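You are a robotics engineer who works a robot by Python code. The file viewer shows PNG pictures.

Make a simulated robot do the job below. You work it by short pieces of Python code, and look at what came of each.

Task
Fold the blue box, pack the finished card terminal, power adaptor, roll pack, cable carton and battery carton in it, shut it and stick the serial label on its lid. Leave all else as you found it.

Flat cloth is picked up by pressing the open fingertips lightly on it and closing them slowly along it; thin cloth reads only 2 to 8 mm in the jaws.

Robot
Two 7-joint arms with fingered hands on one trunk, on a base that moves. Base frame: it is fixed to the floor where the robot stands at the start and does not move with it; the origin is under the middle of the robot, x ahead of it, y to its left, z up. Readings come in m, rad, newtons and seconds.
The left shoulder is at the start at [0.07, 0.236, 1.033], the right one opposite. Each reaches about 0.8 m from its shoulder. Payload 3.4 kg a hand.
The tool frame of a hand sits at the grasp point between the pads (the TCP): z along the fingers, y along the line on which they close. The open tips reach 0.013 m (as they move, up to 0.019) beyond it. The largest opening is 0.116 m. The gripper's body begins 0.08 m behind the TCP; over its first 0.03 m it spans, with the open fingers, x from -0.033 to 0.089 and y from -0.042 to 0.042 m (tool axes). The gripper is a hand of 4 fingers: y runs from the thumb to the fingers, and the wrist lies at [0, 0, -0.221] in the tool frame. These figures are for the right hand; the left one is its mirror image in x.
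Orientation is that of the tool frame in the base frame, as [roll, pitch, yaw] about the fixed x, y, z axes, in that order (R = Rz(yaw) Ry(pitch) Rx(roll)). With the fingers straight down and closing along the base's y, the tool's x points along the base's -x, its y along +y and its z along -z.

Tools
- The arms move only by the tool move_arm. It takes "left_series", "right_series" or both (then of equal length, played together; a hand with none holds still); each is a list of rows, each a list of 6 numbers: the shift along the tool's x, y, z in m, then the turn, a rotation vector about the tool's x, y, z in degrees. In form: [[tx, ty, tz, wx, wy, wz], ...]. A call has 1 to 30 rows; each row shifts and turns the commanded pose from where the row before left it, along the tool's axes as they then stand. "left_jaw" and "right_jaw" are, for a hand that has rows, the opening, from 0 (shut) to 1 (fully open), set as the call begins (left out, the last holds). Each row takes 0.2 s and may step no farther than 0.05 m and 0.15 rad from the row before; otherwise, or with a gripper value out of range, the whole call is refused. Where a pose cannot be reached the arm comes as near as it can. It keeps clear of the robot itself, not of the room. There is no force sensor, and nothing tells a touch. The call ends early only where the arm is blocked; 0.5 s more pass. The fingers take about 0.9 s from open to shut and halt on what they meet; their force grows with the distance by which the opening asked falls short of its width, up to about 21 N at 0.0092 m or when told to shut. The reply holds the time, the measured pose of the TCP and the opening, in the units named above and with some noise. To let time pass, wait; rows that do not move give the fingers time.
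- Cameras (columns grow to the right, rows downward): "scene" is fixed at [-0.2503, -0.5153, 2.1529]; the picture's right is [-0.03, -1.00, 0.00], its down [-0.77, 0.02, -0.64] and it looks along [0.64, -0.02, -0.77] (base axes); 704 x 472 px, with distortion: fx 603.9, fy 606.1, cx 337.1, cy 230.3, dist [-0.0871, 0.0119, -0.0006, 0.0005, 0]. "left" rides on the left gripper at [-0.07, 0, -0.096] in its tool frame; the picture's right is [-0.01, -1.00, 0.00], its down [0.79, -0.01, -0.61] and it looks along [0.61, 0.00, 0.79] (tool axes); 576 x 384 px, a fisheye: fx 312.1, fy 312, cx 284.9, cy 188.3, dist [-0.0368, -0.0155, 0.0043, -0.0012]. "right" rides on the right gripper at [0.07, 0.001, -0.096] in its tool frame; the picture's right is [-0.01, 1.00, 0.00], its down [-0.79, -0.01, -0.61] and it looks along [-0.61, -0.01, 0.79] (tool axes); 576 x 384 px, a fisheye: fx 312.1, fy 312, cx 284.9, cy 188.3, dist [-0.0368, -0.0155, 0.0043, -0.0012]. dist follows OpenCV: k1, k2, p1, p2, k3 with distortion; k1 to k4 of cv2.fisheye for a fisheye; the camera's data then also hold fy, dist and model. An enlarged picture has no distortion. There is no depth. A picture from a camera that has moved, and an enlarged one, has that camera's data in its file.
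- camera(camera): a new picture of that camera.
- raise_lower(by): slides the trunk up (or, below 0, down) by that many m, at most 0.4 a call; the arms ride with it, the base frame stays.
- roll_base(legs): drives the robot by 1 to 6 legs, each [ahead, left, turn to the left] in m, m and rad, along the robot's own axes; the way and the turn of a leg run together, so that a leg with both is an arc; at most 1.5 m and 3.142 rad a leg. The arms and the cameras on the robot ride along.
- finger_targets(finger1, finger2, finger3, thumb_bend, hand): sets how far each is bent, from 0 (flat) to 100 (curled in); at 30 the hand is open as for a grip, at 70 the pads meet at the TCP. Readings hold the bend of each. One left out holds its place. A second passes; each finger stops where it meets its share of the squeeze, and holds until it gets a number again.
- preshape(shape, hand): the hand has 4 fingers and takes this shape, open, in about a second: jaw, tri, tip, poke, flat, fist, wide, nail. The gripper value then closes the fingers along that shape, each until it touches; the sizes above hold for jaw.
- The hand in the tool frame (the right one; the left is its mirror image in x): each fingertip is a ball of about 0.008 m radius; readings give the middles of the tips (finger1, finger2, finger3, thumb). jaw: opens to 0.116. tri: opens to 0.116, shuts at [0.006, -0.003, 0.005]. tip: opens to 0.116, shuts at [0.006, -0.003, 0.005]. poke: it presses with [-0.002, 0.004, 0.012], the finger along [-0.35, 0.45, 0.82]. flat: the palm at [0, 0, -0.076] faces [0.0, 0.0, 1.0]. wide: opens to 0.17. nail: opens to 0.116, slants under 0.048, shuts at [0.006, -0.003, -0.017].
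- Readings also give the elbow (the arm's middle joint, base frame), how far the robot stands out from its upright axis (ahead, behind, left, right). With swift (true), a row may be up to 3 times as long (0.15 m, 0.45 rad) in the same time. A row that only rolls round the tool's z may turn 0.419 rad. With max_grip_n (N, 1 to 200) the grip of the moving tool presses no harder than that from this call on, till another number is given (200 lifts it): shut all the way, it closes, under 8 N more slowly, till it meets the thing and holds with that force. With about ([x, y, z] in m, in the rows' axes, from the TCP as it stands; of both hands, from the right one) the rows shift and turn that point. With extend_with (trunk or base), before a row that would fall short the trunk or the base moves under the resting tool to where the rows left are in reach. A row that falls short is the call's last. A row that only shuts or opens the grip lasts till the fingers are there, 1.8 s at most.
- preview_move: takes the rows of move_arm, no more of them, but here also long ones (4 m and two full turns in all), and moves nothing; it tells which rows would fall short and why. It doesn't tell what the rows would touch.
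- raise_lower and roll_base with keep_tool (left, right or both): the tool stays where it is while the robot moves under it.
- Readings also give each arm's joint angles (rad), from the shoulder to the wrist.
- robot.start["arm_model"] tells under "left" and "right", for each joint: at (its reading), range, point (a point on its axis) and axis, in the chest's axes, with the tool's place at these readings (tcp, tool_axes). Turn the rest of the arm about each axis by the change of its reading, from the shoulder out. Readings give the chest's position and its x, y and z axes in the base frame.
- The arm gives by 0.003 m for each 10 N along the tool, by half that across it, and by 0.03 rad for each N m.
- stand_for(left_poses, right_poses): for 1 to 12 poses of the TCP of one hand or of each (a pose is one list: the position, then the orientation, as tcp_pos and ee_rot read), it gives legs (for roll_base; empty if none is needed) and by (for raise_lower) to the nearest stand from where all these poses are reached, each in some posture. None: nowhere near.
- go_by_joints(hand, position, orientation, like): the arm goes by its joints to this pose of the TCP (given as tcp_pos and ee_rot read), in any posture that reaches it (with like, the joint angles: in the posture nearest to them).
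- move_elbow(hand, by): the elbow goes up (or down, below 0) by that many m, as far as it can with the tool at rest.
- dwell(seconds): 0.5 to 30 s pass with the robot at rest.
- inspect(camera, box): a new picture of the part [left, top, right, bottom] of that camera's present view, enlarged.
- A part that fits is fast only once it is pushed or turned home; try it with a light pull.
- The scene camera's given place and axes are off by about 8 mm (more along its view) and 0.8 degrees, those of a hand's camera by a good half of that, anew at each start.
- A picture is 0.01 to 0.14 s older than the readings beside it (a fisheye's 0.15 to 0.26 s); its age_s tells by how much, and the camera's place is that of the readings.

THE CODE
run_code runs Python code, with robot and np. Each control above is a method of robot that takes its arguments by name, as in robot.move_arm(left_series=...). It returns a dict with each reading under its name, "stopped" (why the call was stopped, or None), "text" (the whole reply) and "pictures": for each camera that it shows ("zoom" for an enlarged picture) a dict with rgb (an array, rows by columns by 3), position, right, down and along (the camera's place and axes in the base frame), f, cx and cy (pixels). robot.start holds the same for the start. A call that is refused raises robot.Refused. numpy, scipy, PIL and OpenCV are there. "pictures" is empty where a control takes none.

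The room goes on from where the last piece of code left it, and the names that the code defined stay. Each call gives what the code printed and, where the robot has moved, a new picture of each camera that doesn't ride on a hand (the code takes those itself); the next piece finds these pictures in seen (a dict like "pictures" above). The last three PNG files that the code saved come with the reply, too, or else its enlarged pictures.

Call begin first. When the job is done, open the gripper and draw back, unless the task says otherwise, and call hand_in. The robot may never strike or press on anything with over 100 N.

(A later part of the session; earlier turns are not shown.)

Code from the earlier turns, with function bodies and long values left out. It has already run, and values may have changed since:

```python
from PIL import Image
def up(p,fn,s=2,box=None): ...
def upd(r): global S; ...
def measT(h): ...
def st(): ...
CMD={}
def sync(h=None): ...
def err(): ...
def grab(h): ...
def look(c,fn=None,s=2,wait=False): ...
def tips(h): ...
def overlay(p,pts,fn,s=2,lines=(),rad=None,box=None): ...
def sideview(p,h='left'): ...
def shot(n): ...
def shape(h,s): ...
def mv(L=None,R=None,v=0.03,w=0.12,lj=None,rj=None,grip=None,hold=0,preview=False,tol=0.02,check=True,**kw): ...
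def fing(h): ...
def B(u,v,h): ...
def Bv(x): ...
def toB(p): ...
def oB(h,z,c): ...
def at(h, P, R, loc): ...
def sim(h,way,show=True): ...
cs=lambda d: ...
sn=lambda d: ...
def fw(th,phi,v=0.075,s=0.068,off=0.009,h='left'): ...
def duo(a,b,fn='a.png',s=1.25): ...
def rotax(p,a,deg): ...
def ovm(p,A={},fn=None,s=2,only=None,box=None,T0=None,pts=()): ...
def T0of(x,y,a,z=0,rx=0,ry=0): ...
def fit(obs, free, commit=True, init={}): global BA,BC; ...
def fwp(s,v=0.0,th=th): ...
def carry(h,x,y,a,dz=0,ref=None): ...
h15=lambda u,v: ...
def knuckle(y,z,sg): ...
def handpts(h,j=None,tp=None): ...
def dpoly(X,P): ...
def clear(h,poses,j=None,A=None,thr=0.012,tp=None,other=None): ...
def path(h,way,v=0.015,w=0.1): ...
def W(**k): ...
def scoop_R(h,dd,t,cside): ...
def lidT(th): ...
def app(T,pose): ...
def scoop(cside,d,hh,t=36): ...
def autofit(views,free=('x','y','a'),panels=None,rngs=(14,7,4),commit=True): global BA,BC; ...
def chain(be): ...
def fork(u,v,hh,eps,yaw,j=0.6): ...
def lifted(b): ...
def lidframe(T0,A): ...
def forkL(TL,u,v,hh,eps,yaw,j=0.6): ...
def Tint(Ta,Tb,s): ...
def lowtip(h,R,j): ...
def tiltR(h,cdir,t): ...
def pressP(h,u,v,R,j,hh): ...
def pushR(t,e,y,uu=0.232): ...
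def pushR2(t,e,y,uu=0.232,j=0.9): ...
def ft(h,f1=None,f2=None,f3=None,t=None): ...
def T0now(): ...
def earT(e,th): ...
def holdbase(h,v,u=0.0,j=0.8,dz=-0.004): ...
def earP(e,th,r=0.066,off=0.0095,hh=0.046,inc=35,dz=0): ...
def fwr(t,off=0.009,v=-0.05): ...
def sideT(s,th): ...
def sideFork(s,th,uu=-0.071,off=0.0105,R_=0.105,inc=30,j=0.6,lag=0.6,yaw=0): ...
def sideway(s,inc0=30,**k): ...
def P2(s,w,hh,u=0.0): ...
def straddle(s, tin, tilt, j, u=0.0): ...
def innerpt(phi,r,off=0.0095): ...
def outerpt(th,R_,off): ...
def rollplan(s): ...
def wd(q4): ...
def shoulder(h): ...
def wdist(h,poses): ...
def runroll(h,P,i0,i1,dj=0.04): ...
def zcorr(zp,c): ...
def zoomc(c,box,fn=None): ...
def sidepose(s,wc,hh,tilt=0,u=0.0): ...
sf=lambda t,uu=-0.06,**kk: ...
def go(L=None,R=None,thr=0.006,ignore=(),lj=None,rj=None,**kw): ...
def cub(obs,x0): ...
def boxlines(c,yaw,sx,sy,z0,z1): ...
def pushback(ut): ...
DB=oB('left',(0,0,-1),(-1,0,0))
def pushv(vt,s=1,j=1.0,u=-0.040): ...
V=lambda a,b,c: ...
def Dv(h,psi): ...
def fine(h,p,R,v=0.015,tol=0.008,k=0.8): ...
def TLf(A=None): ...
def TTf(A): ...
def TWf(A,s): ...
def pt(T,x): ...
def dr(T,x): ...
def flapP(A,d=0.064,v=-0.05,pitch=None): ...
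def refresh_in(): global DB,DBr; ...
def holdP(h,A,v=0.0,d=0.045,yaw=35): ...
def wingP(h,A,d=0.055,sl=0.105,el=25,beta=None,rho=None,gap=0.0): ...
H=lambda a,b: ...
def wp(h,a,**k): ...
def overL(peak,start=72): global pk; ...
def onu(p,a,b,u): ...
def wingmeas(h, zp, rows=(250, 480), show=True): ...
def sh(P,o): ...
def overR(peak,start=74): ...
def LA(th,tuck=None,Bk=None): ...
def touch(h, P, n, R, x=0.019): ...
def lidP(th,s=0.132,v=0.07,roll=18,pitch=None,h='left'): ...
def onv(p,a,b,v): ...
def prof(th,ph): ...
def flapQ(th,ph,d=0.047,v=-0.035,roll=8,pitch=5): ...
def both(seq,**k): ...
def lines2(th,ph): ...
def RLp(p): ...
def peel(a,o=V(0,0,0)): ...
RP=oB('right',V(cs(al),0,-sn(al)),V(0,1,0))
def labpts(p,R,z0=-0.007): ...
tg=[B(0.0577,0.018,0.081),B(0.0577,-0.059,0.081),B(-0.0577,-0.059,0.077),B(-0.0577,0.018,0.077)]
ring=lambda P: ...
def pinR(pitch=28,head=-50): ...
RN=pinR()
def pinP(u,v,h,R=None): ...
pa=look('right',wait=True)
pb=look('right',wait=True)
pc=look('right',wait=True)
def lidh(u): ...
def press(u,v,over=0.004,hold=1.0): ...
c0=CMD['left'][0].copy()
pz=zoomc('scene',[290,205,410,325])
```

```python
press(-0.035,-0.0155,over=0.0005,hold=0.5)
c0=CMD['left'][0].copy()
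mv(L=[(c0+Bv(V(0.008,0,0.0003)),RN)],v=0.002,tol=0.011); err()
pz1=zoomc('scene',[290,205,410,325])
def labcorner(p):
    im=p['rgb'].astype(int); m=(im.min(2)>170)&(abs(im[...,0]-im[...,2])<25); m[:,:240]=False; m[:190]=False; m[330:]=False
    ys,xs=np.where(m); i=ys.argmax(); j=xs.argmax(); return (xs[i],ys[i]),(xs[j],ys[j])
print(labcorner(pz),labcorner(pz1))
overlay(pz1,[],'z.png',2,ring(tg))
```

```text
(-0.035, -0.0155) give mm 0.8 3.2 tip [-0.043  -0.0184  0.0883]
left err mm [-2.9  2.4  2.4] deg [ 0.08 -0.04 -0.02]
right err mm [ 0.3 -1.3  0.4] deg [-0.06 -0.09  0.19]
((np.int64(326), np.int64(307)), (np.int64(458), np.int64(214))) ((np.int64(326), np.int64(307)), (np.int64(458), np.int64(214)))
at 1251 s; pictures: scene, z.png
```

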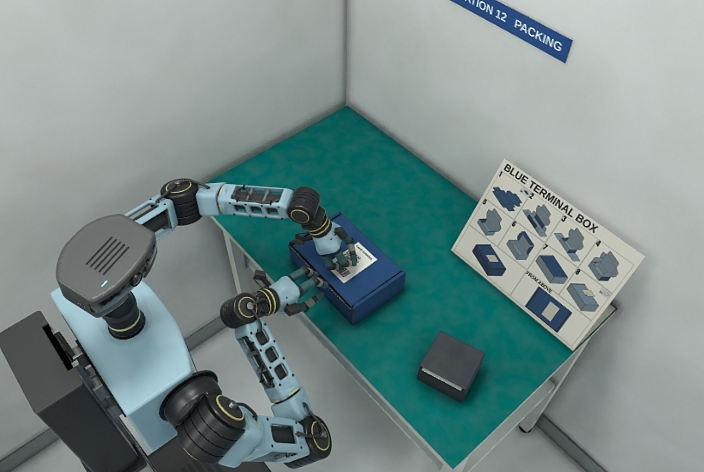

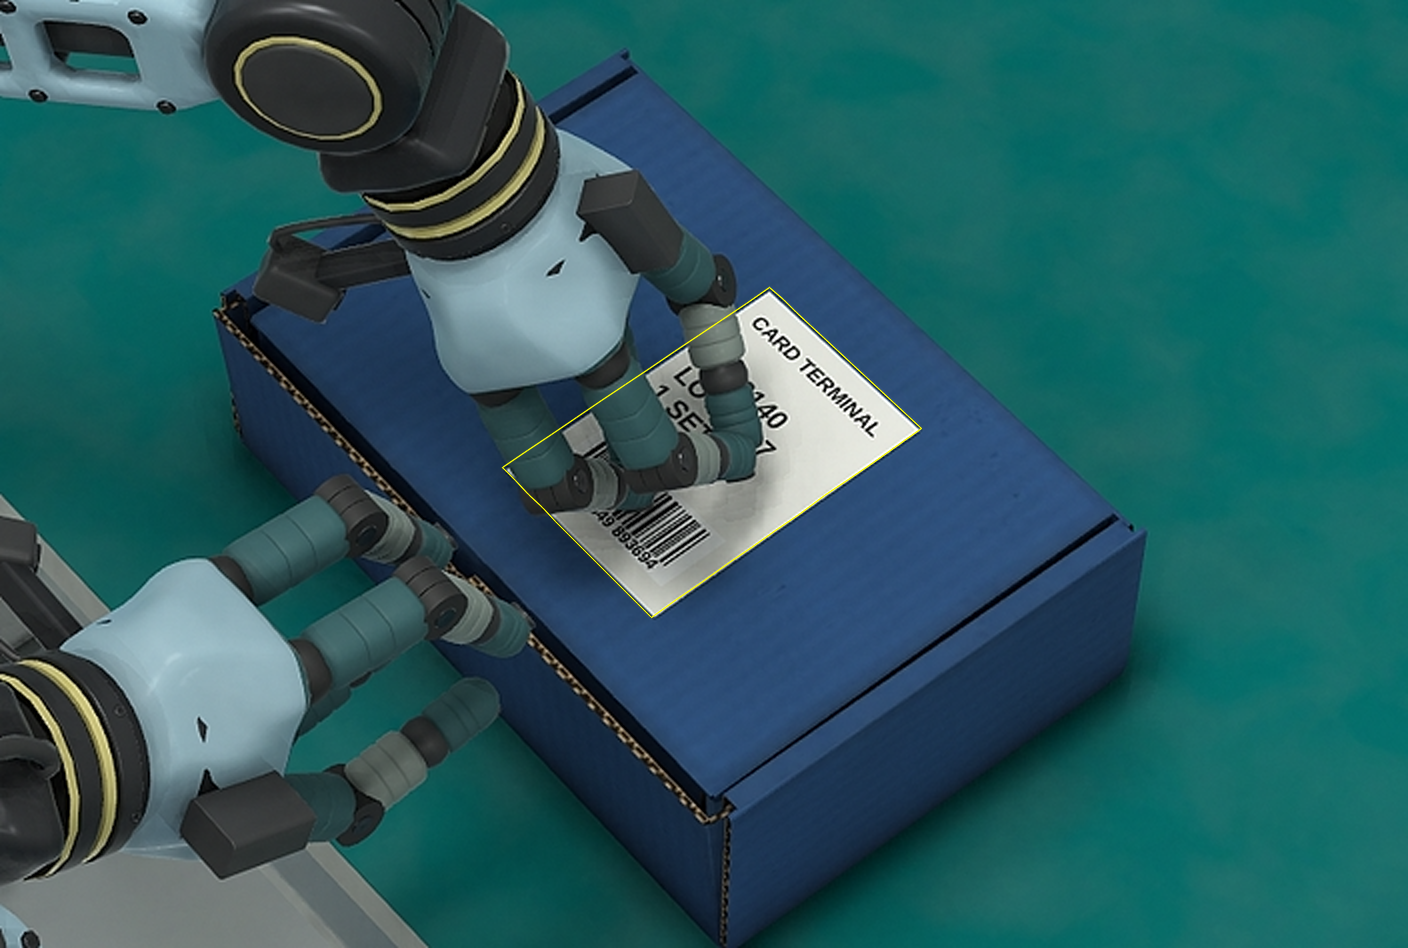

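```python
c0=CMD['left'][0].copy()
mv(L=[(c0+Bv(V(0.072,0,0.002)),RN)],v=0.005,tol=0.011); err()
press(0.01,-0.0155,over=0.003,hold=0.5)
mv(rj=0.0,hold=3)
def wallP(u): return at('right',B(u,-0.05,0.066),RP,(0,0,0.004))
way=[(wallP(-0.135)[0]+V(0,0,0.03),RP),wallP(-0.125),wallP(-0.110)]
print(wdist('right',path('right',way)))
go(R=way,v=0.015,tol=0.01); e0=measT('right')[0]-CMD['right'][0]; print(e0)
za=zoomc('scene',[335,285,385,335])
for u in (-0.104,-0.101,-0.099,-0.0975,-0.096):
    mv(R=[sh(wallP(u),-e0)],v=0.002,tol=0.008)
    print(u,((measT('right')[0]-CMD['right'][0]-e0)*1000).round(1),np.max([toB(x)[0] for x in tips('right')]))
zb=zoomc('scene',[335,285,385,335])
Image.fromarray(np.hstack([za['rgb'],zb['rgb']])).save('z.png')
```

```text
left err mm [-0.6 -0.5  3.9] deg [ 0.01  0.05 -0.08]
right err mm [ 0.3 -1.5  0.4] deg [-0.06 -0.09  0.19]
(0.01, -0.0155) give mm 1.9 5.2 tip [ 0.0018 -0.0179  0.0893]
(np.float64(0.3), np.float64(0.358))
[-0.0025 -0.0001  0.0001]
-0.104 [-1.  -0.4  1. ] -0.1018019188846971
-0.101 [-1.1  0.6 -0. ] -0.0989218393308553
-0.099 [-0.7 -0.5  0.4] -0.09650504943199563
-0.0975 [-1.8  0.1  0.2] -0.09694592120484842
-0.096 [-2.9  0.1  0.3] -0.09677073918445978
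at 1266 s; pictures: scene, z.png
```

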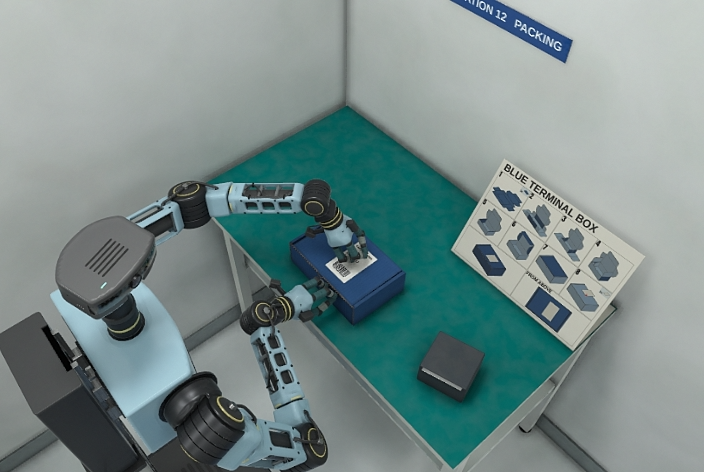

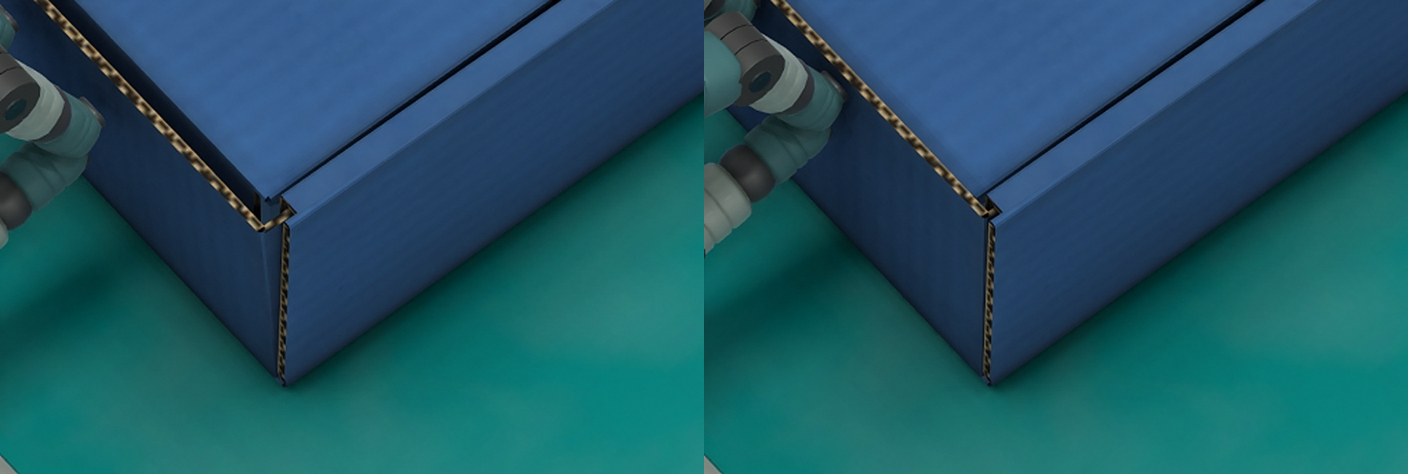

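```python
mv(R=[sh(wallP(-0.108),-e0)],v=0.002,tol=0.008)
mv(R=[(wallP(-0.135)[0]+V(0,0,0.02),RP),(V(0.02,-0.10,0.985),RP)],v=0.015)
c0=CMD['left'][0].copy()
mv(L=[(c0+V(0,0,0.02),RN)],v=0.005,tol=0.012)
go(L=[(V(0.14,0.03,1.0),RN),(V(0.11,-0.02,1.02),DB)],v=0.025) if False else None
go(L=[(V(0.14,0.08,1.0),RN),(V(0.05,0.22,1.02),DB)],v=0.03)
mv(lj=1.0,rj=1.0,hold=4)
upd(robot.dwell(seconds=10))
pz=zoomc('scene',[280,200,420,340]); overlay(pz,[],'z0.png',2,ring(tg)); up(pz,'z.png',2)
zoomc('scene',[335,285,385,335],'z2.png'); st()
```

```text
left p [0.0488 0.2205 1.0248] z [ 0.001  0.001 -1.   ] c [-1.     0.022 -0.001] gap 0.1148 jaw q [ 1.56  0.95 -1.23  1.69  1.6  -1.9  -0.86] elb [-0.18  0.39  1.15]
right p [ 0.0195 -0.101   0.9869] z [ 0.914 -0.018 -0.404] c [0.019 1.    0.   ] gap 0.1158 jaw q [ 0.52  0.35 -1.06  2.37 -0.41 -1.76  0.98] elb [-0.22 -0.35  0.92]
chest [-0.4354 -0.0489  1.141 ] t 1286.9
at 1287 s; pictures: scene, z0.png, z.png, z2.png
```

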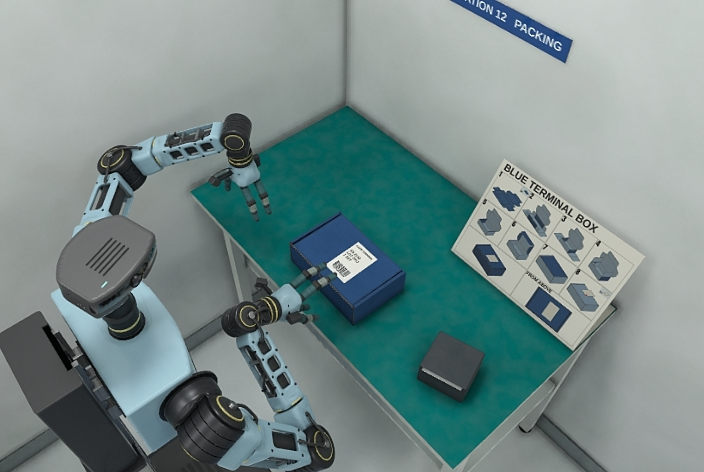

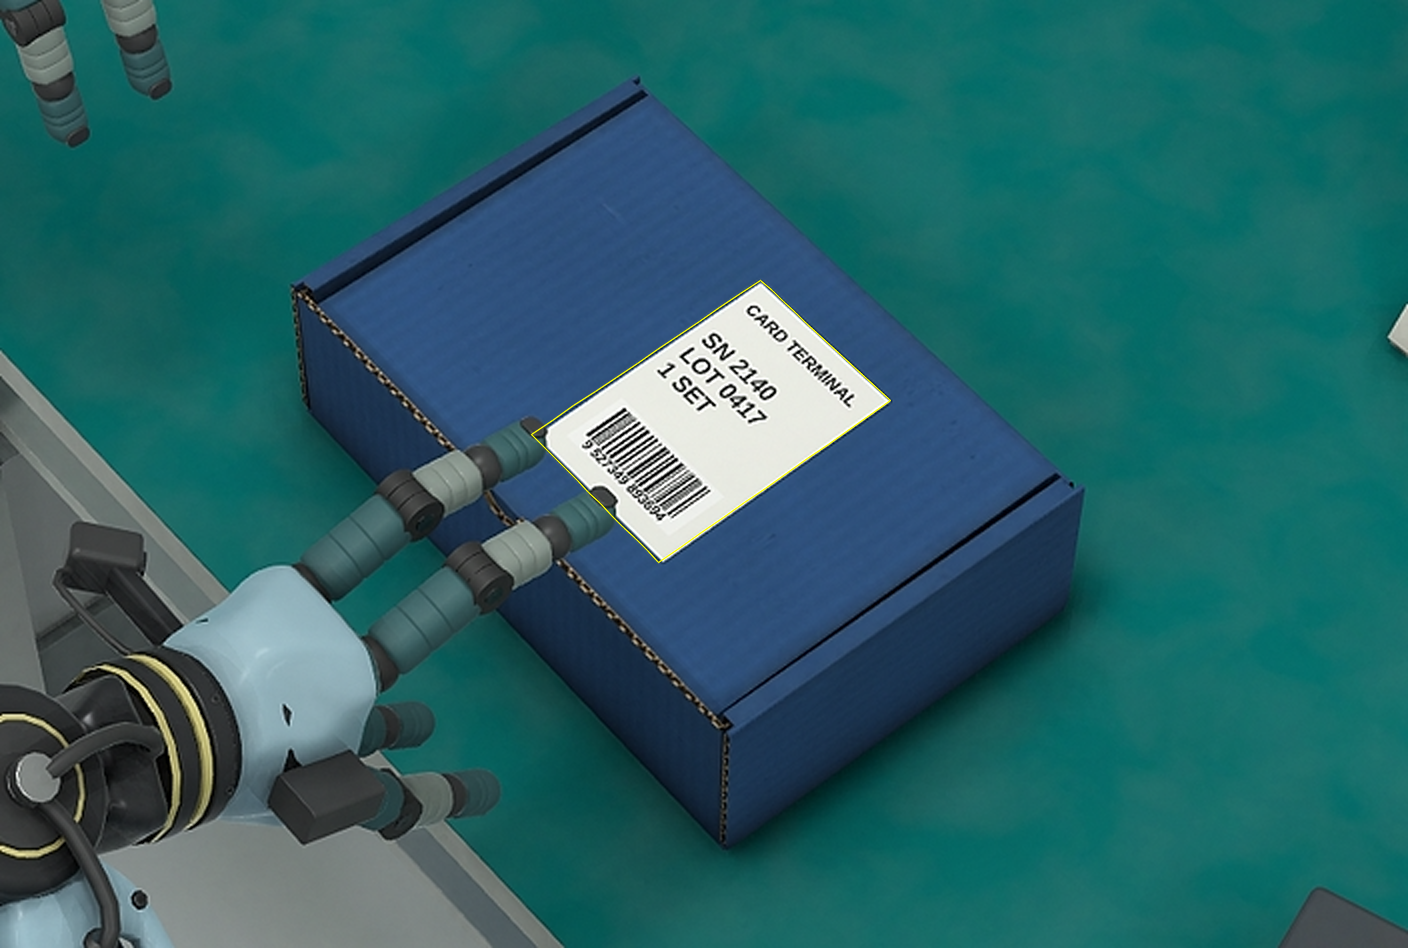

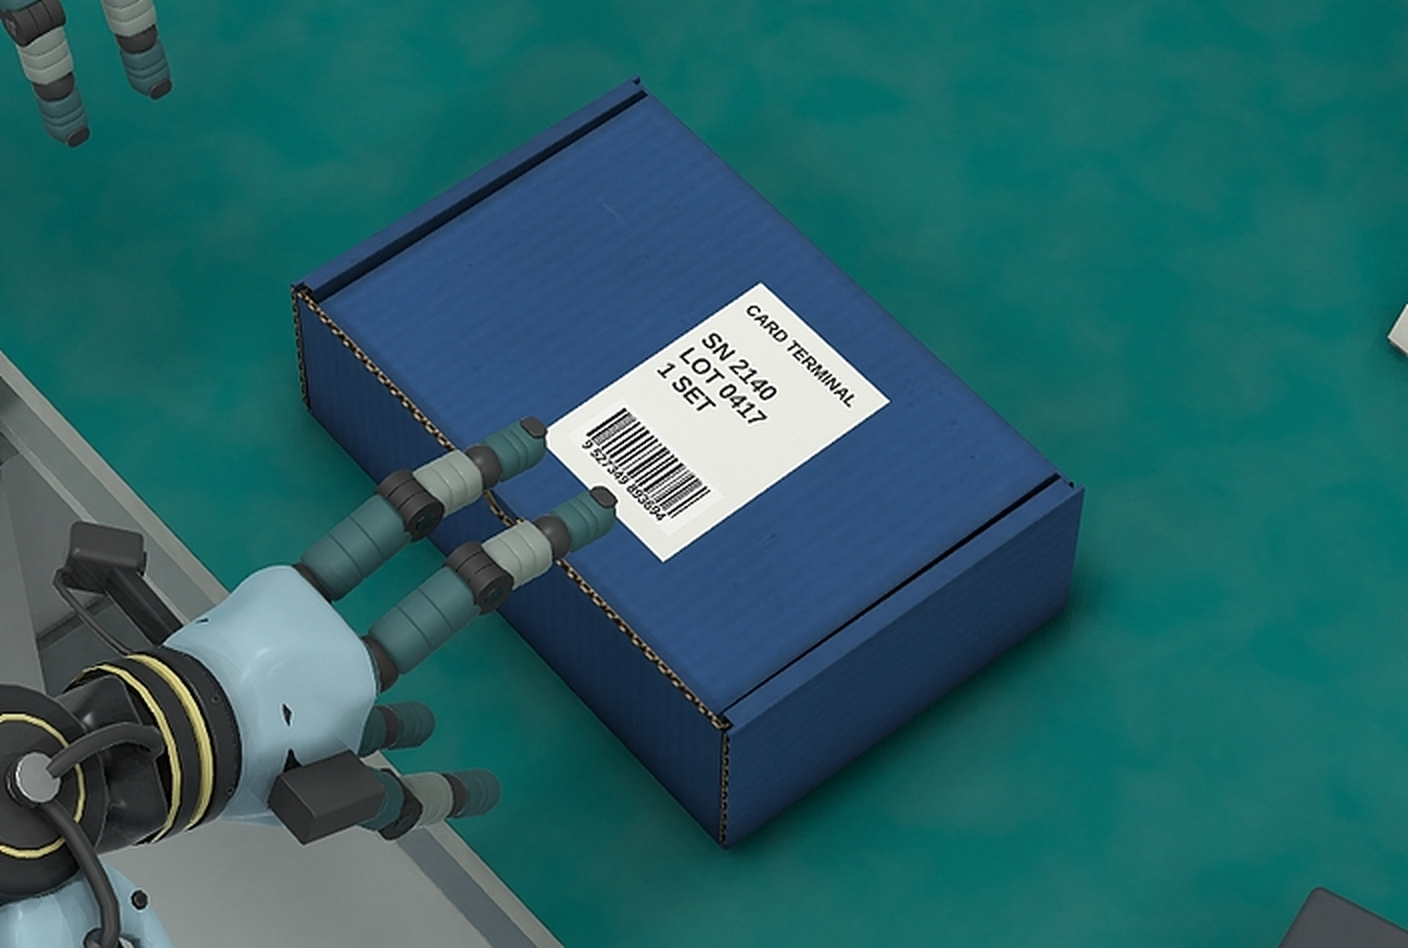

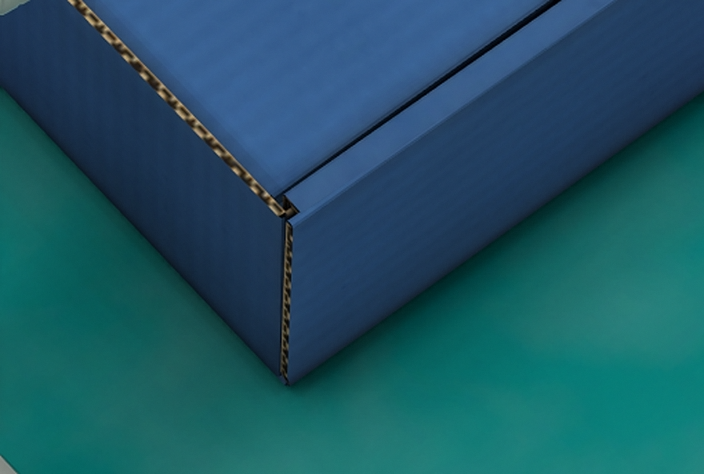

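```python
r=upd(robot.roll_base(legs=[[-0.2,0,0]])); print(r['stopped']); sync()
upd(robot.dwell(seconds=20))
now=robot.camera(camera='scene')['pictures']['scene']['rgb']; s0=robot.start['pictures']['scene']['rgb']
Image.fromarray(np.vstack([s0,now])).save('s.png')
pz2=zoomc('scene',[280,200,420,340]); up(pz2,'z.png',2)
pr=look('right','r.png',2); st()
```

```text
None
left p [-0.1434  0.2187  1.0245] z [ 0.003  0.002 -1.   ] c [-1.     0.029 -0.003] gap 0.1148 jaw q [ 1.56  0.95 -1.23  1.69  1.6  -1.9  -0.86] elb [-0.38  0.39  1.15]
right p [-0.1762 -0.1033  0.9859] z [ 0.914 -0.027 -0.404] c [0.029 1.    0.   ] gap 0.1158 jaw q [ 0.52  0.35 -1.06  2.37 -0.41 -1.76  0.98] elb [-0.42 -0.36  0.92]
chest [-0.6294 -0.048   1.1411] t 1309.2
at 1309 s; pictures: scene, s.png, z.png, r.png
```

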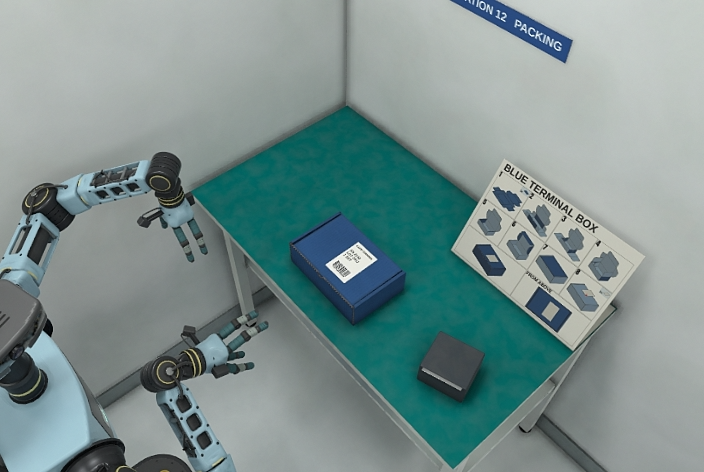

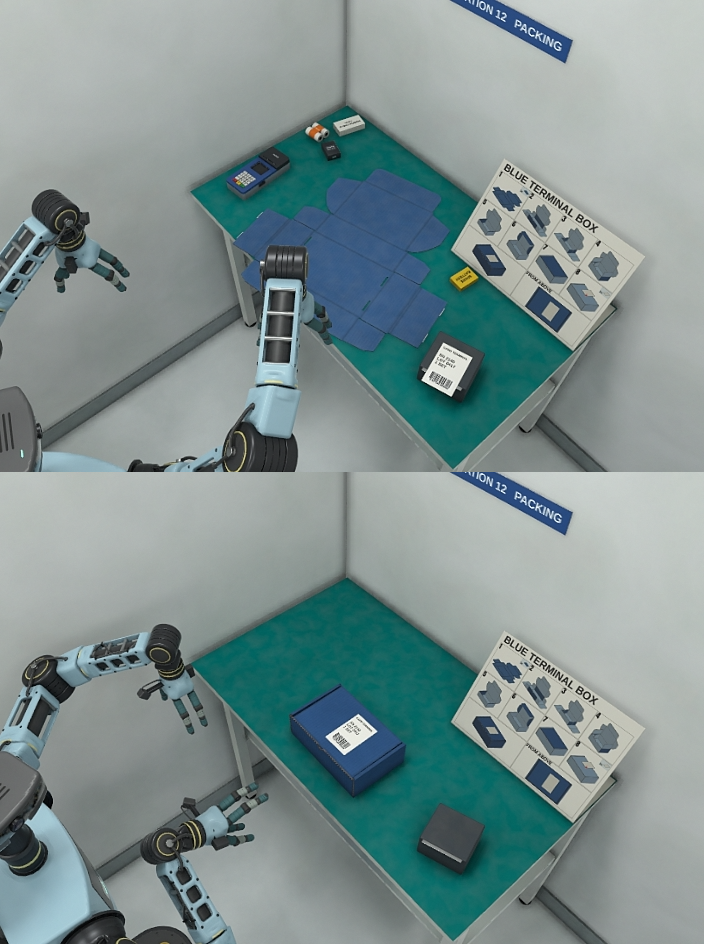

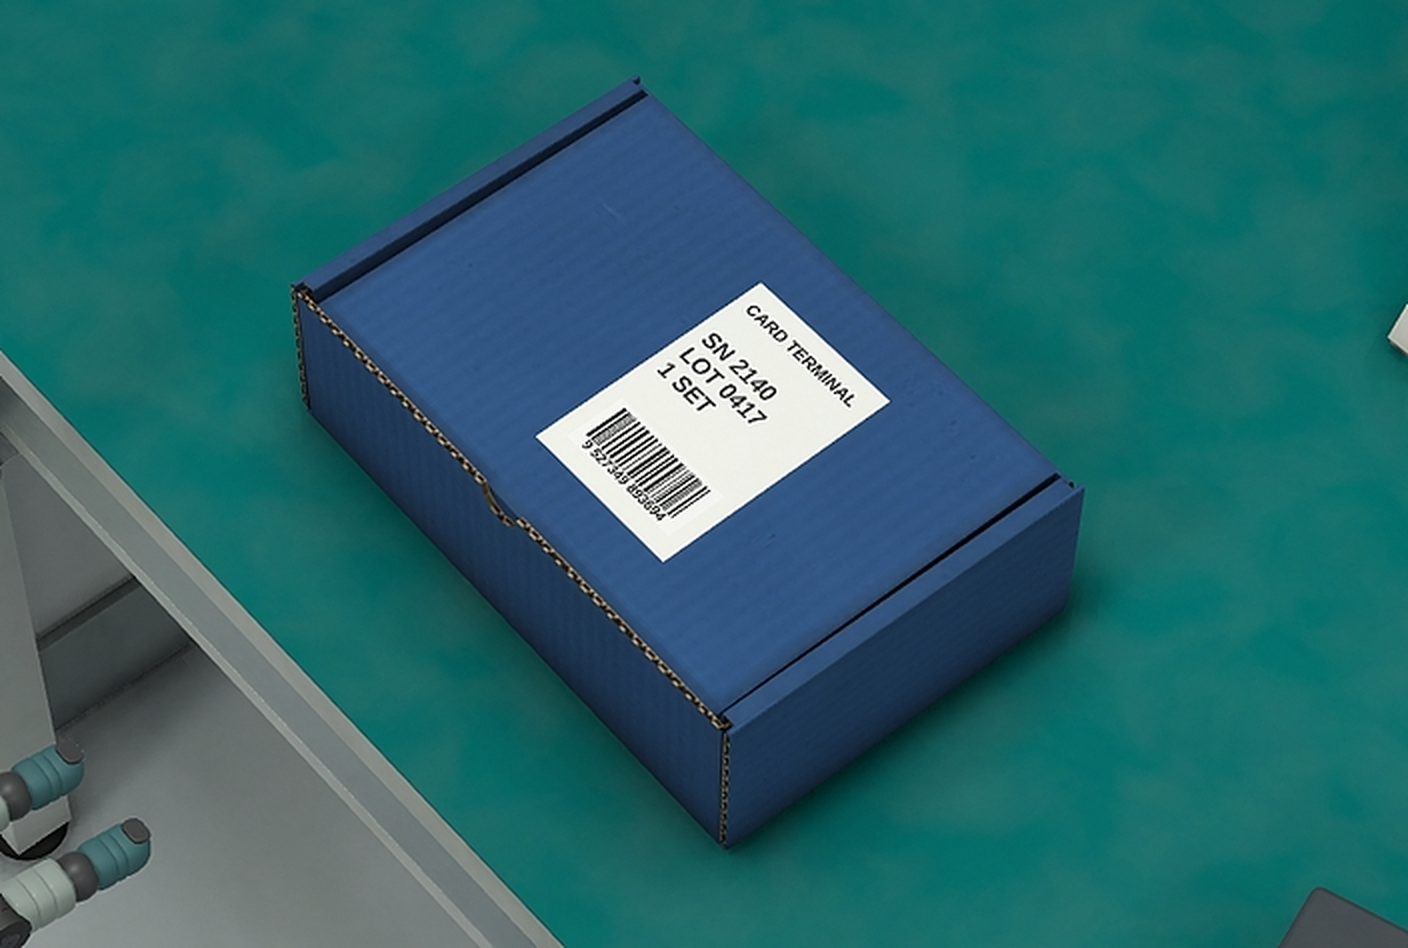

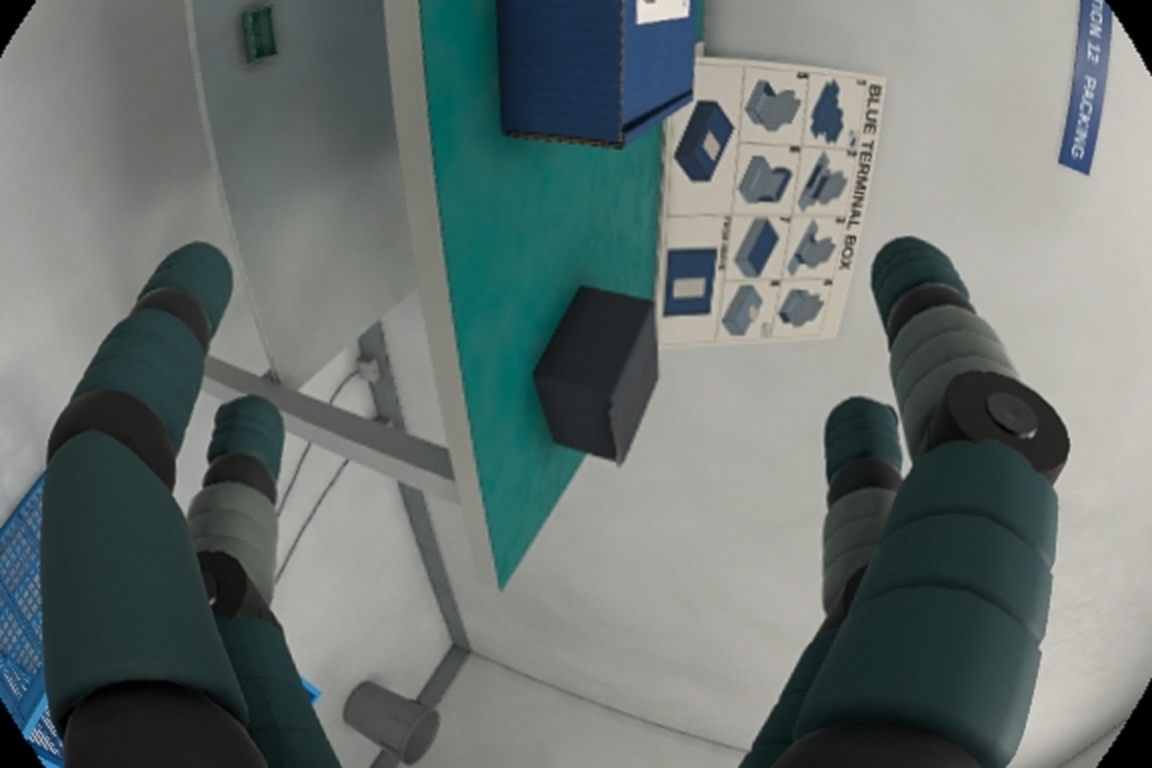

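Request:
hand_in()

```text
Handed in.
```

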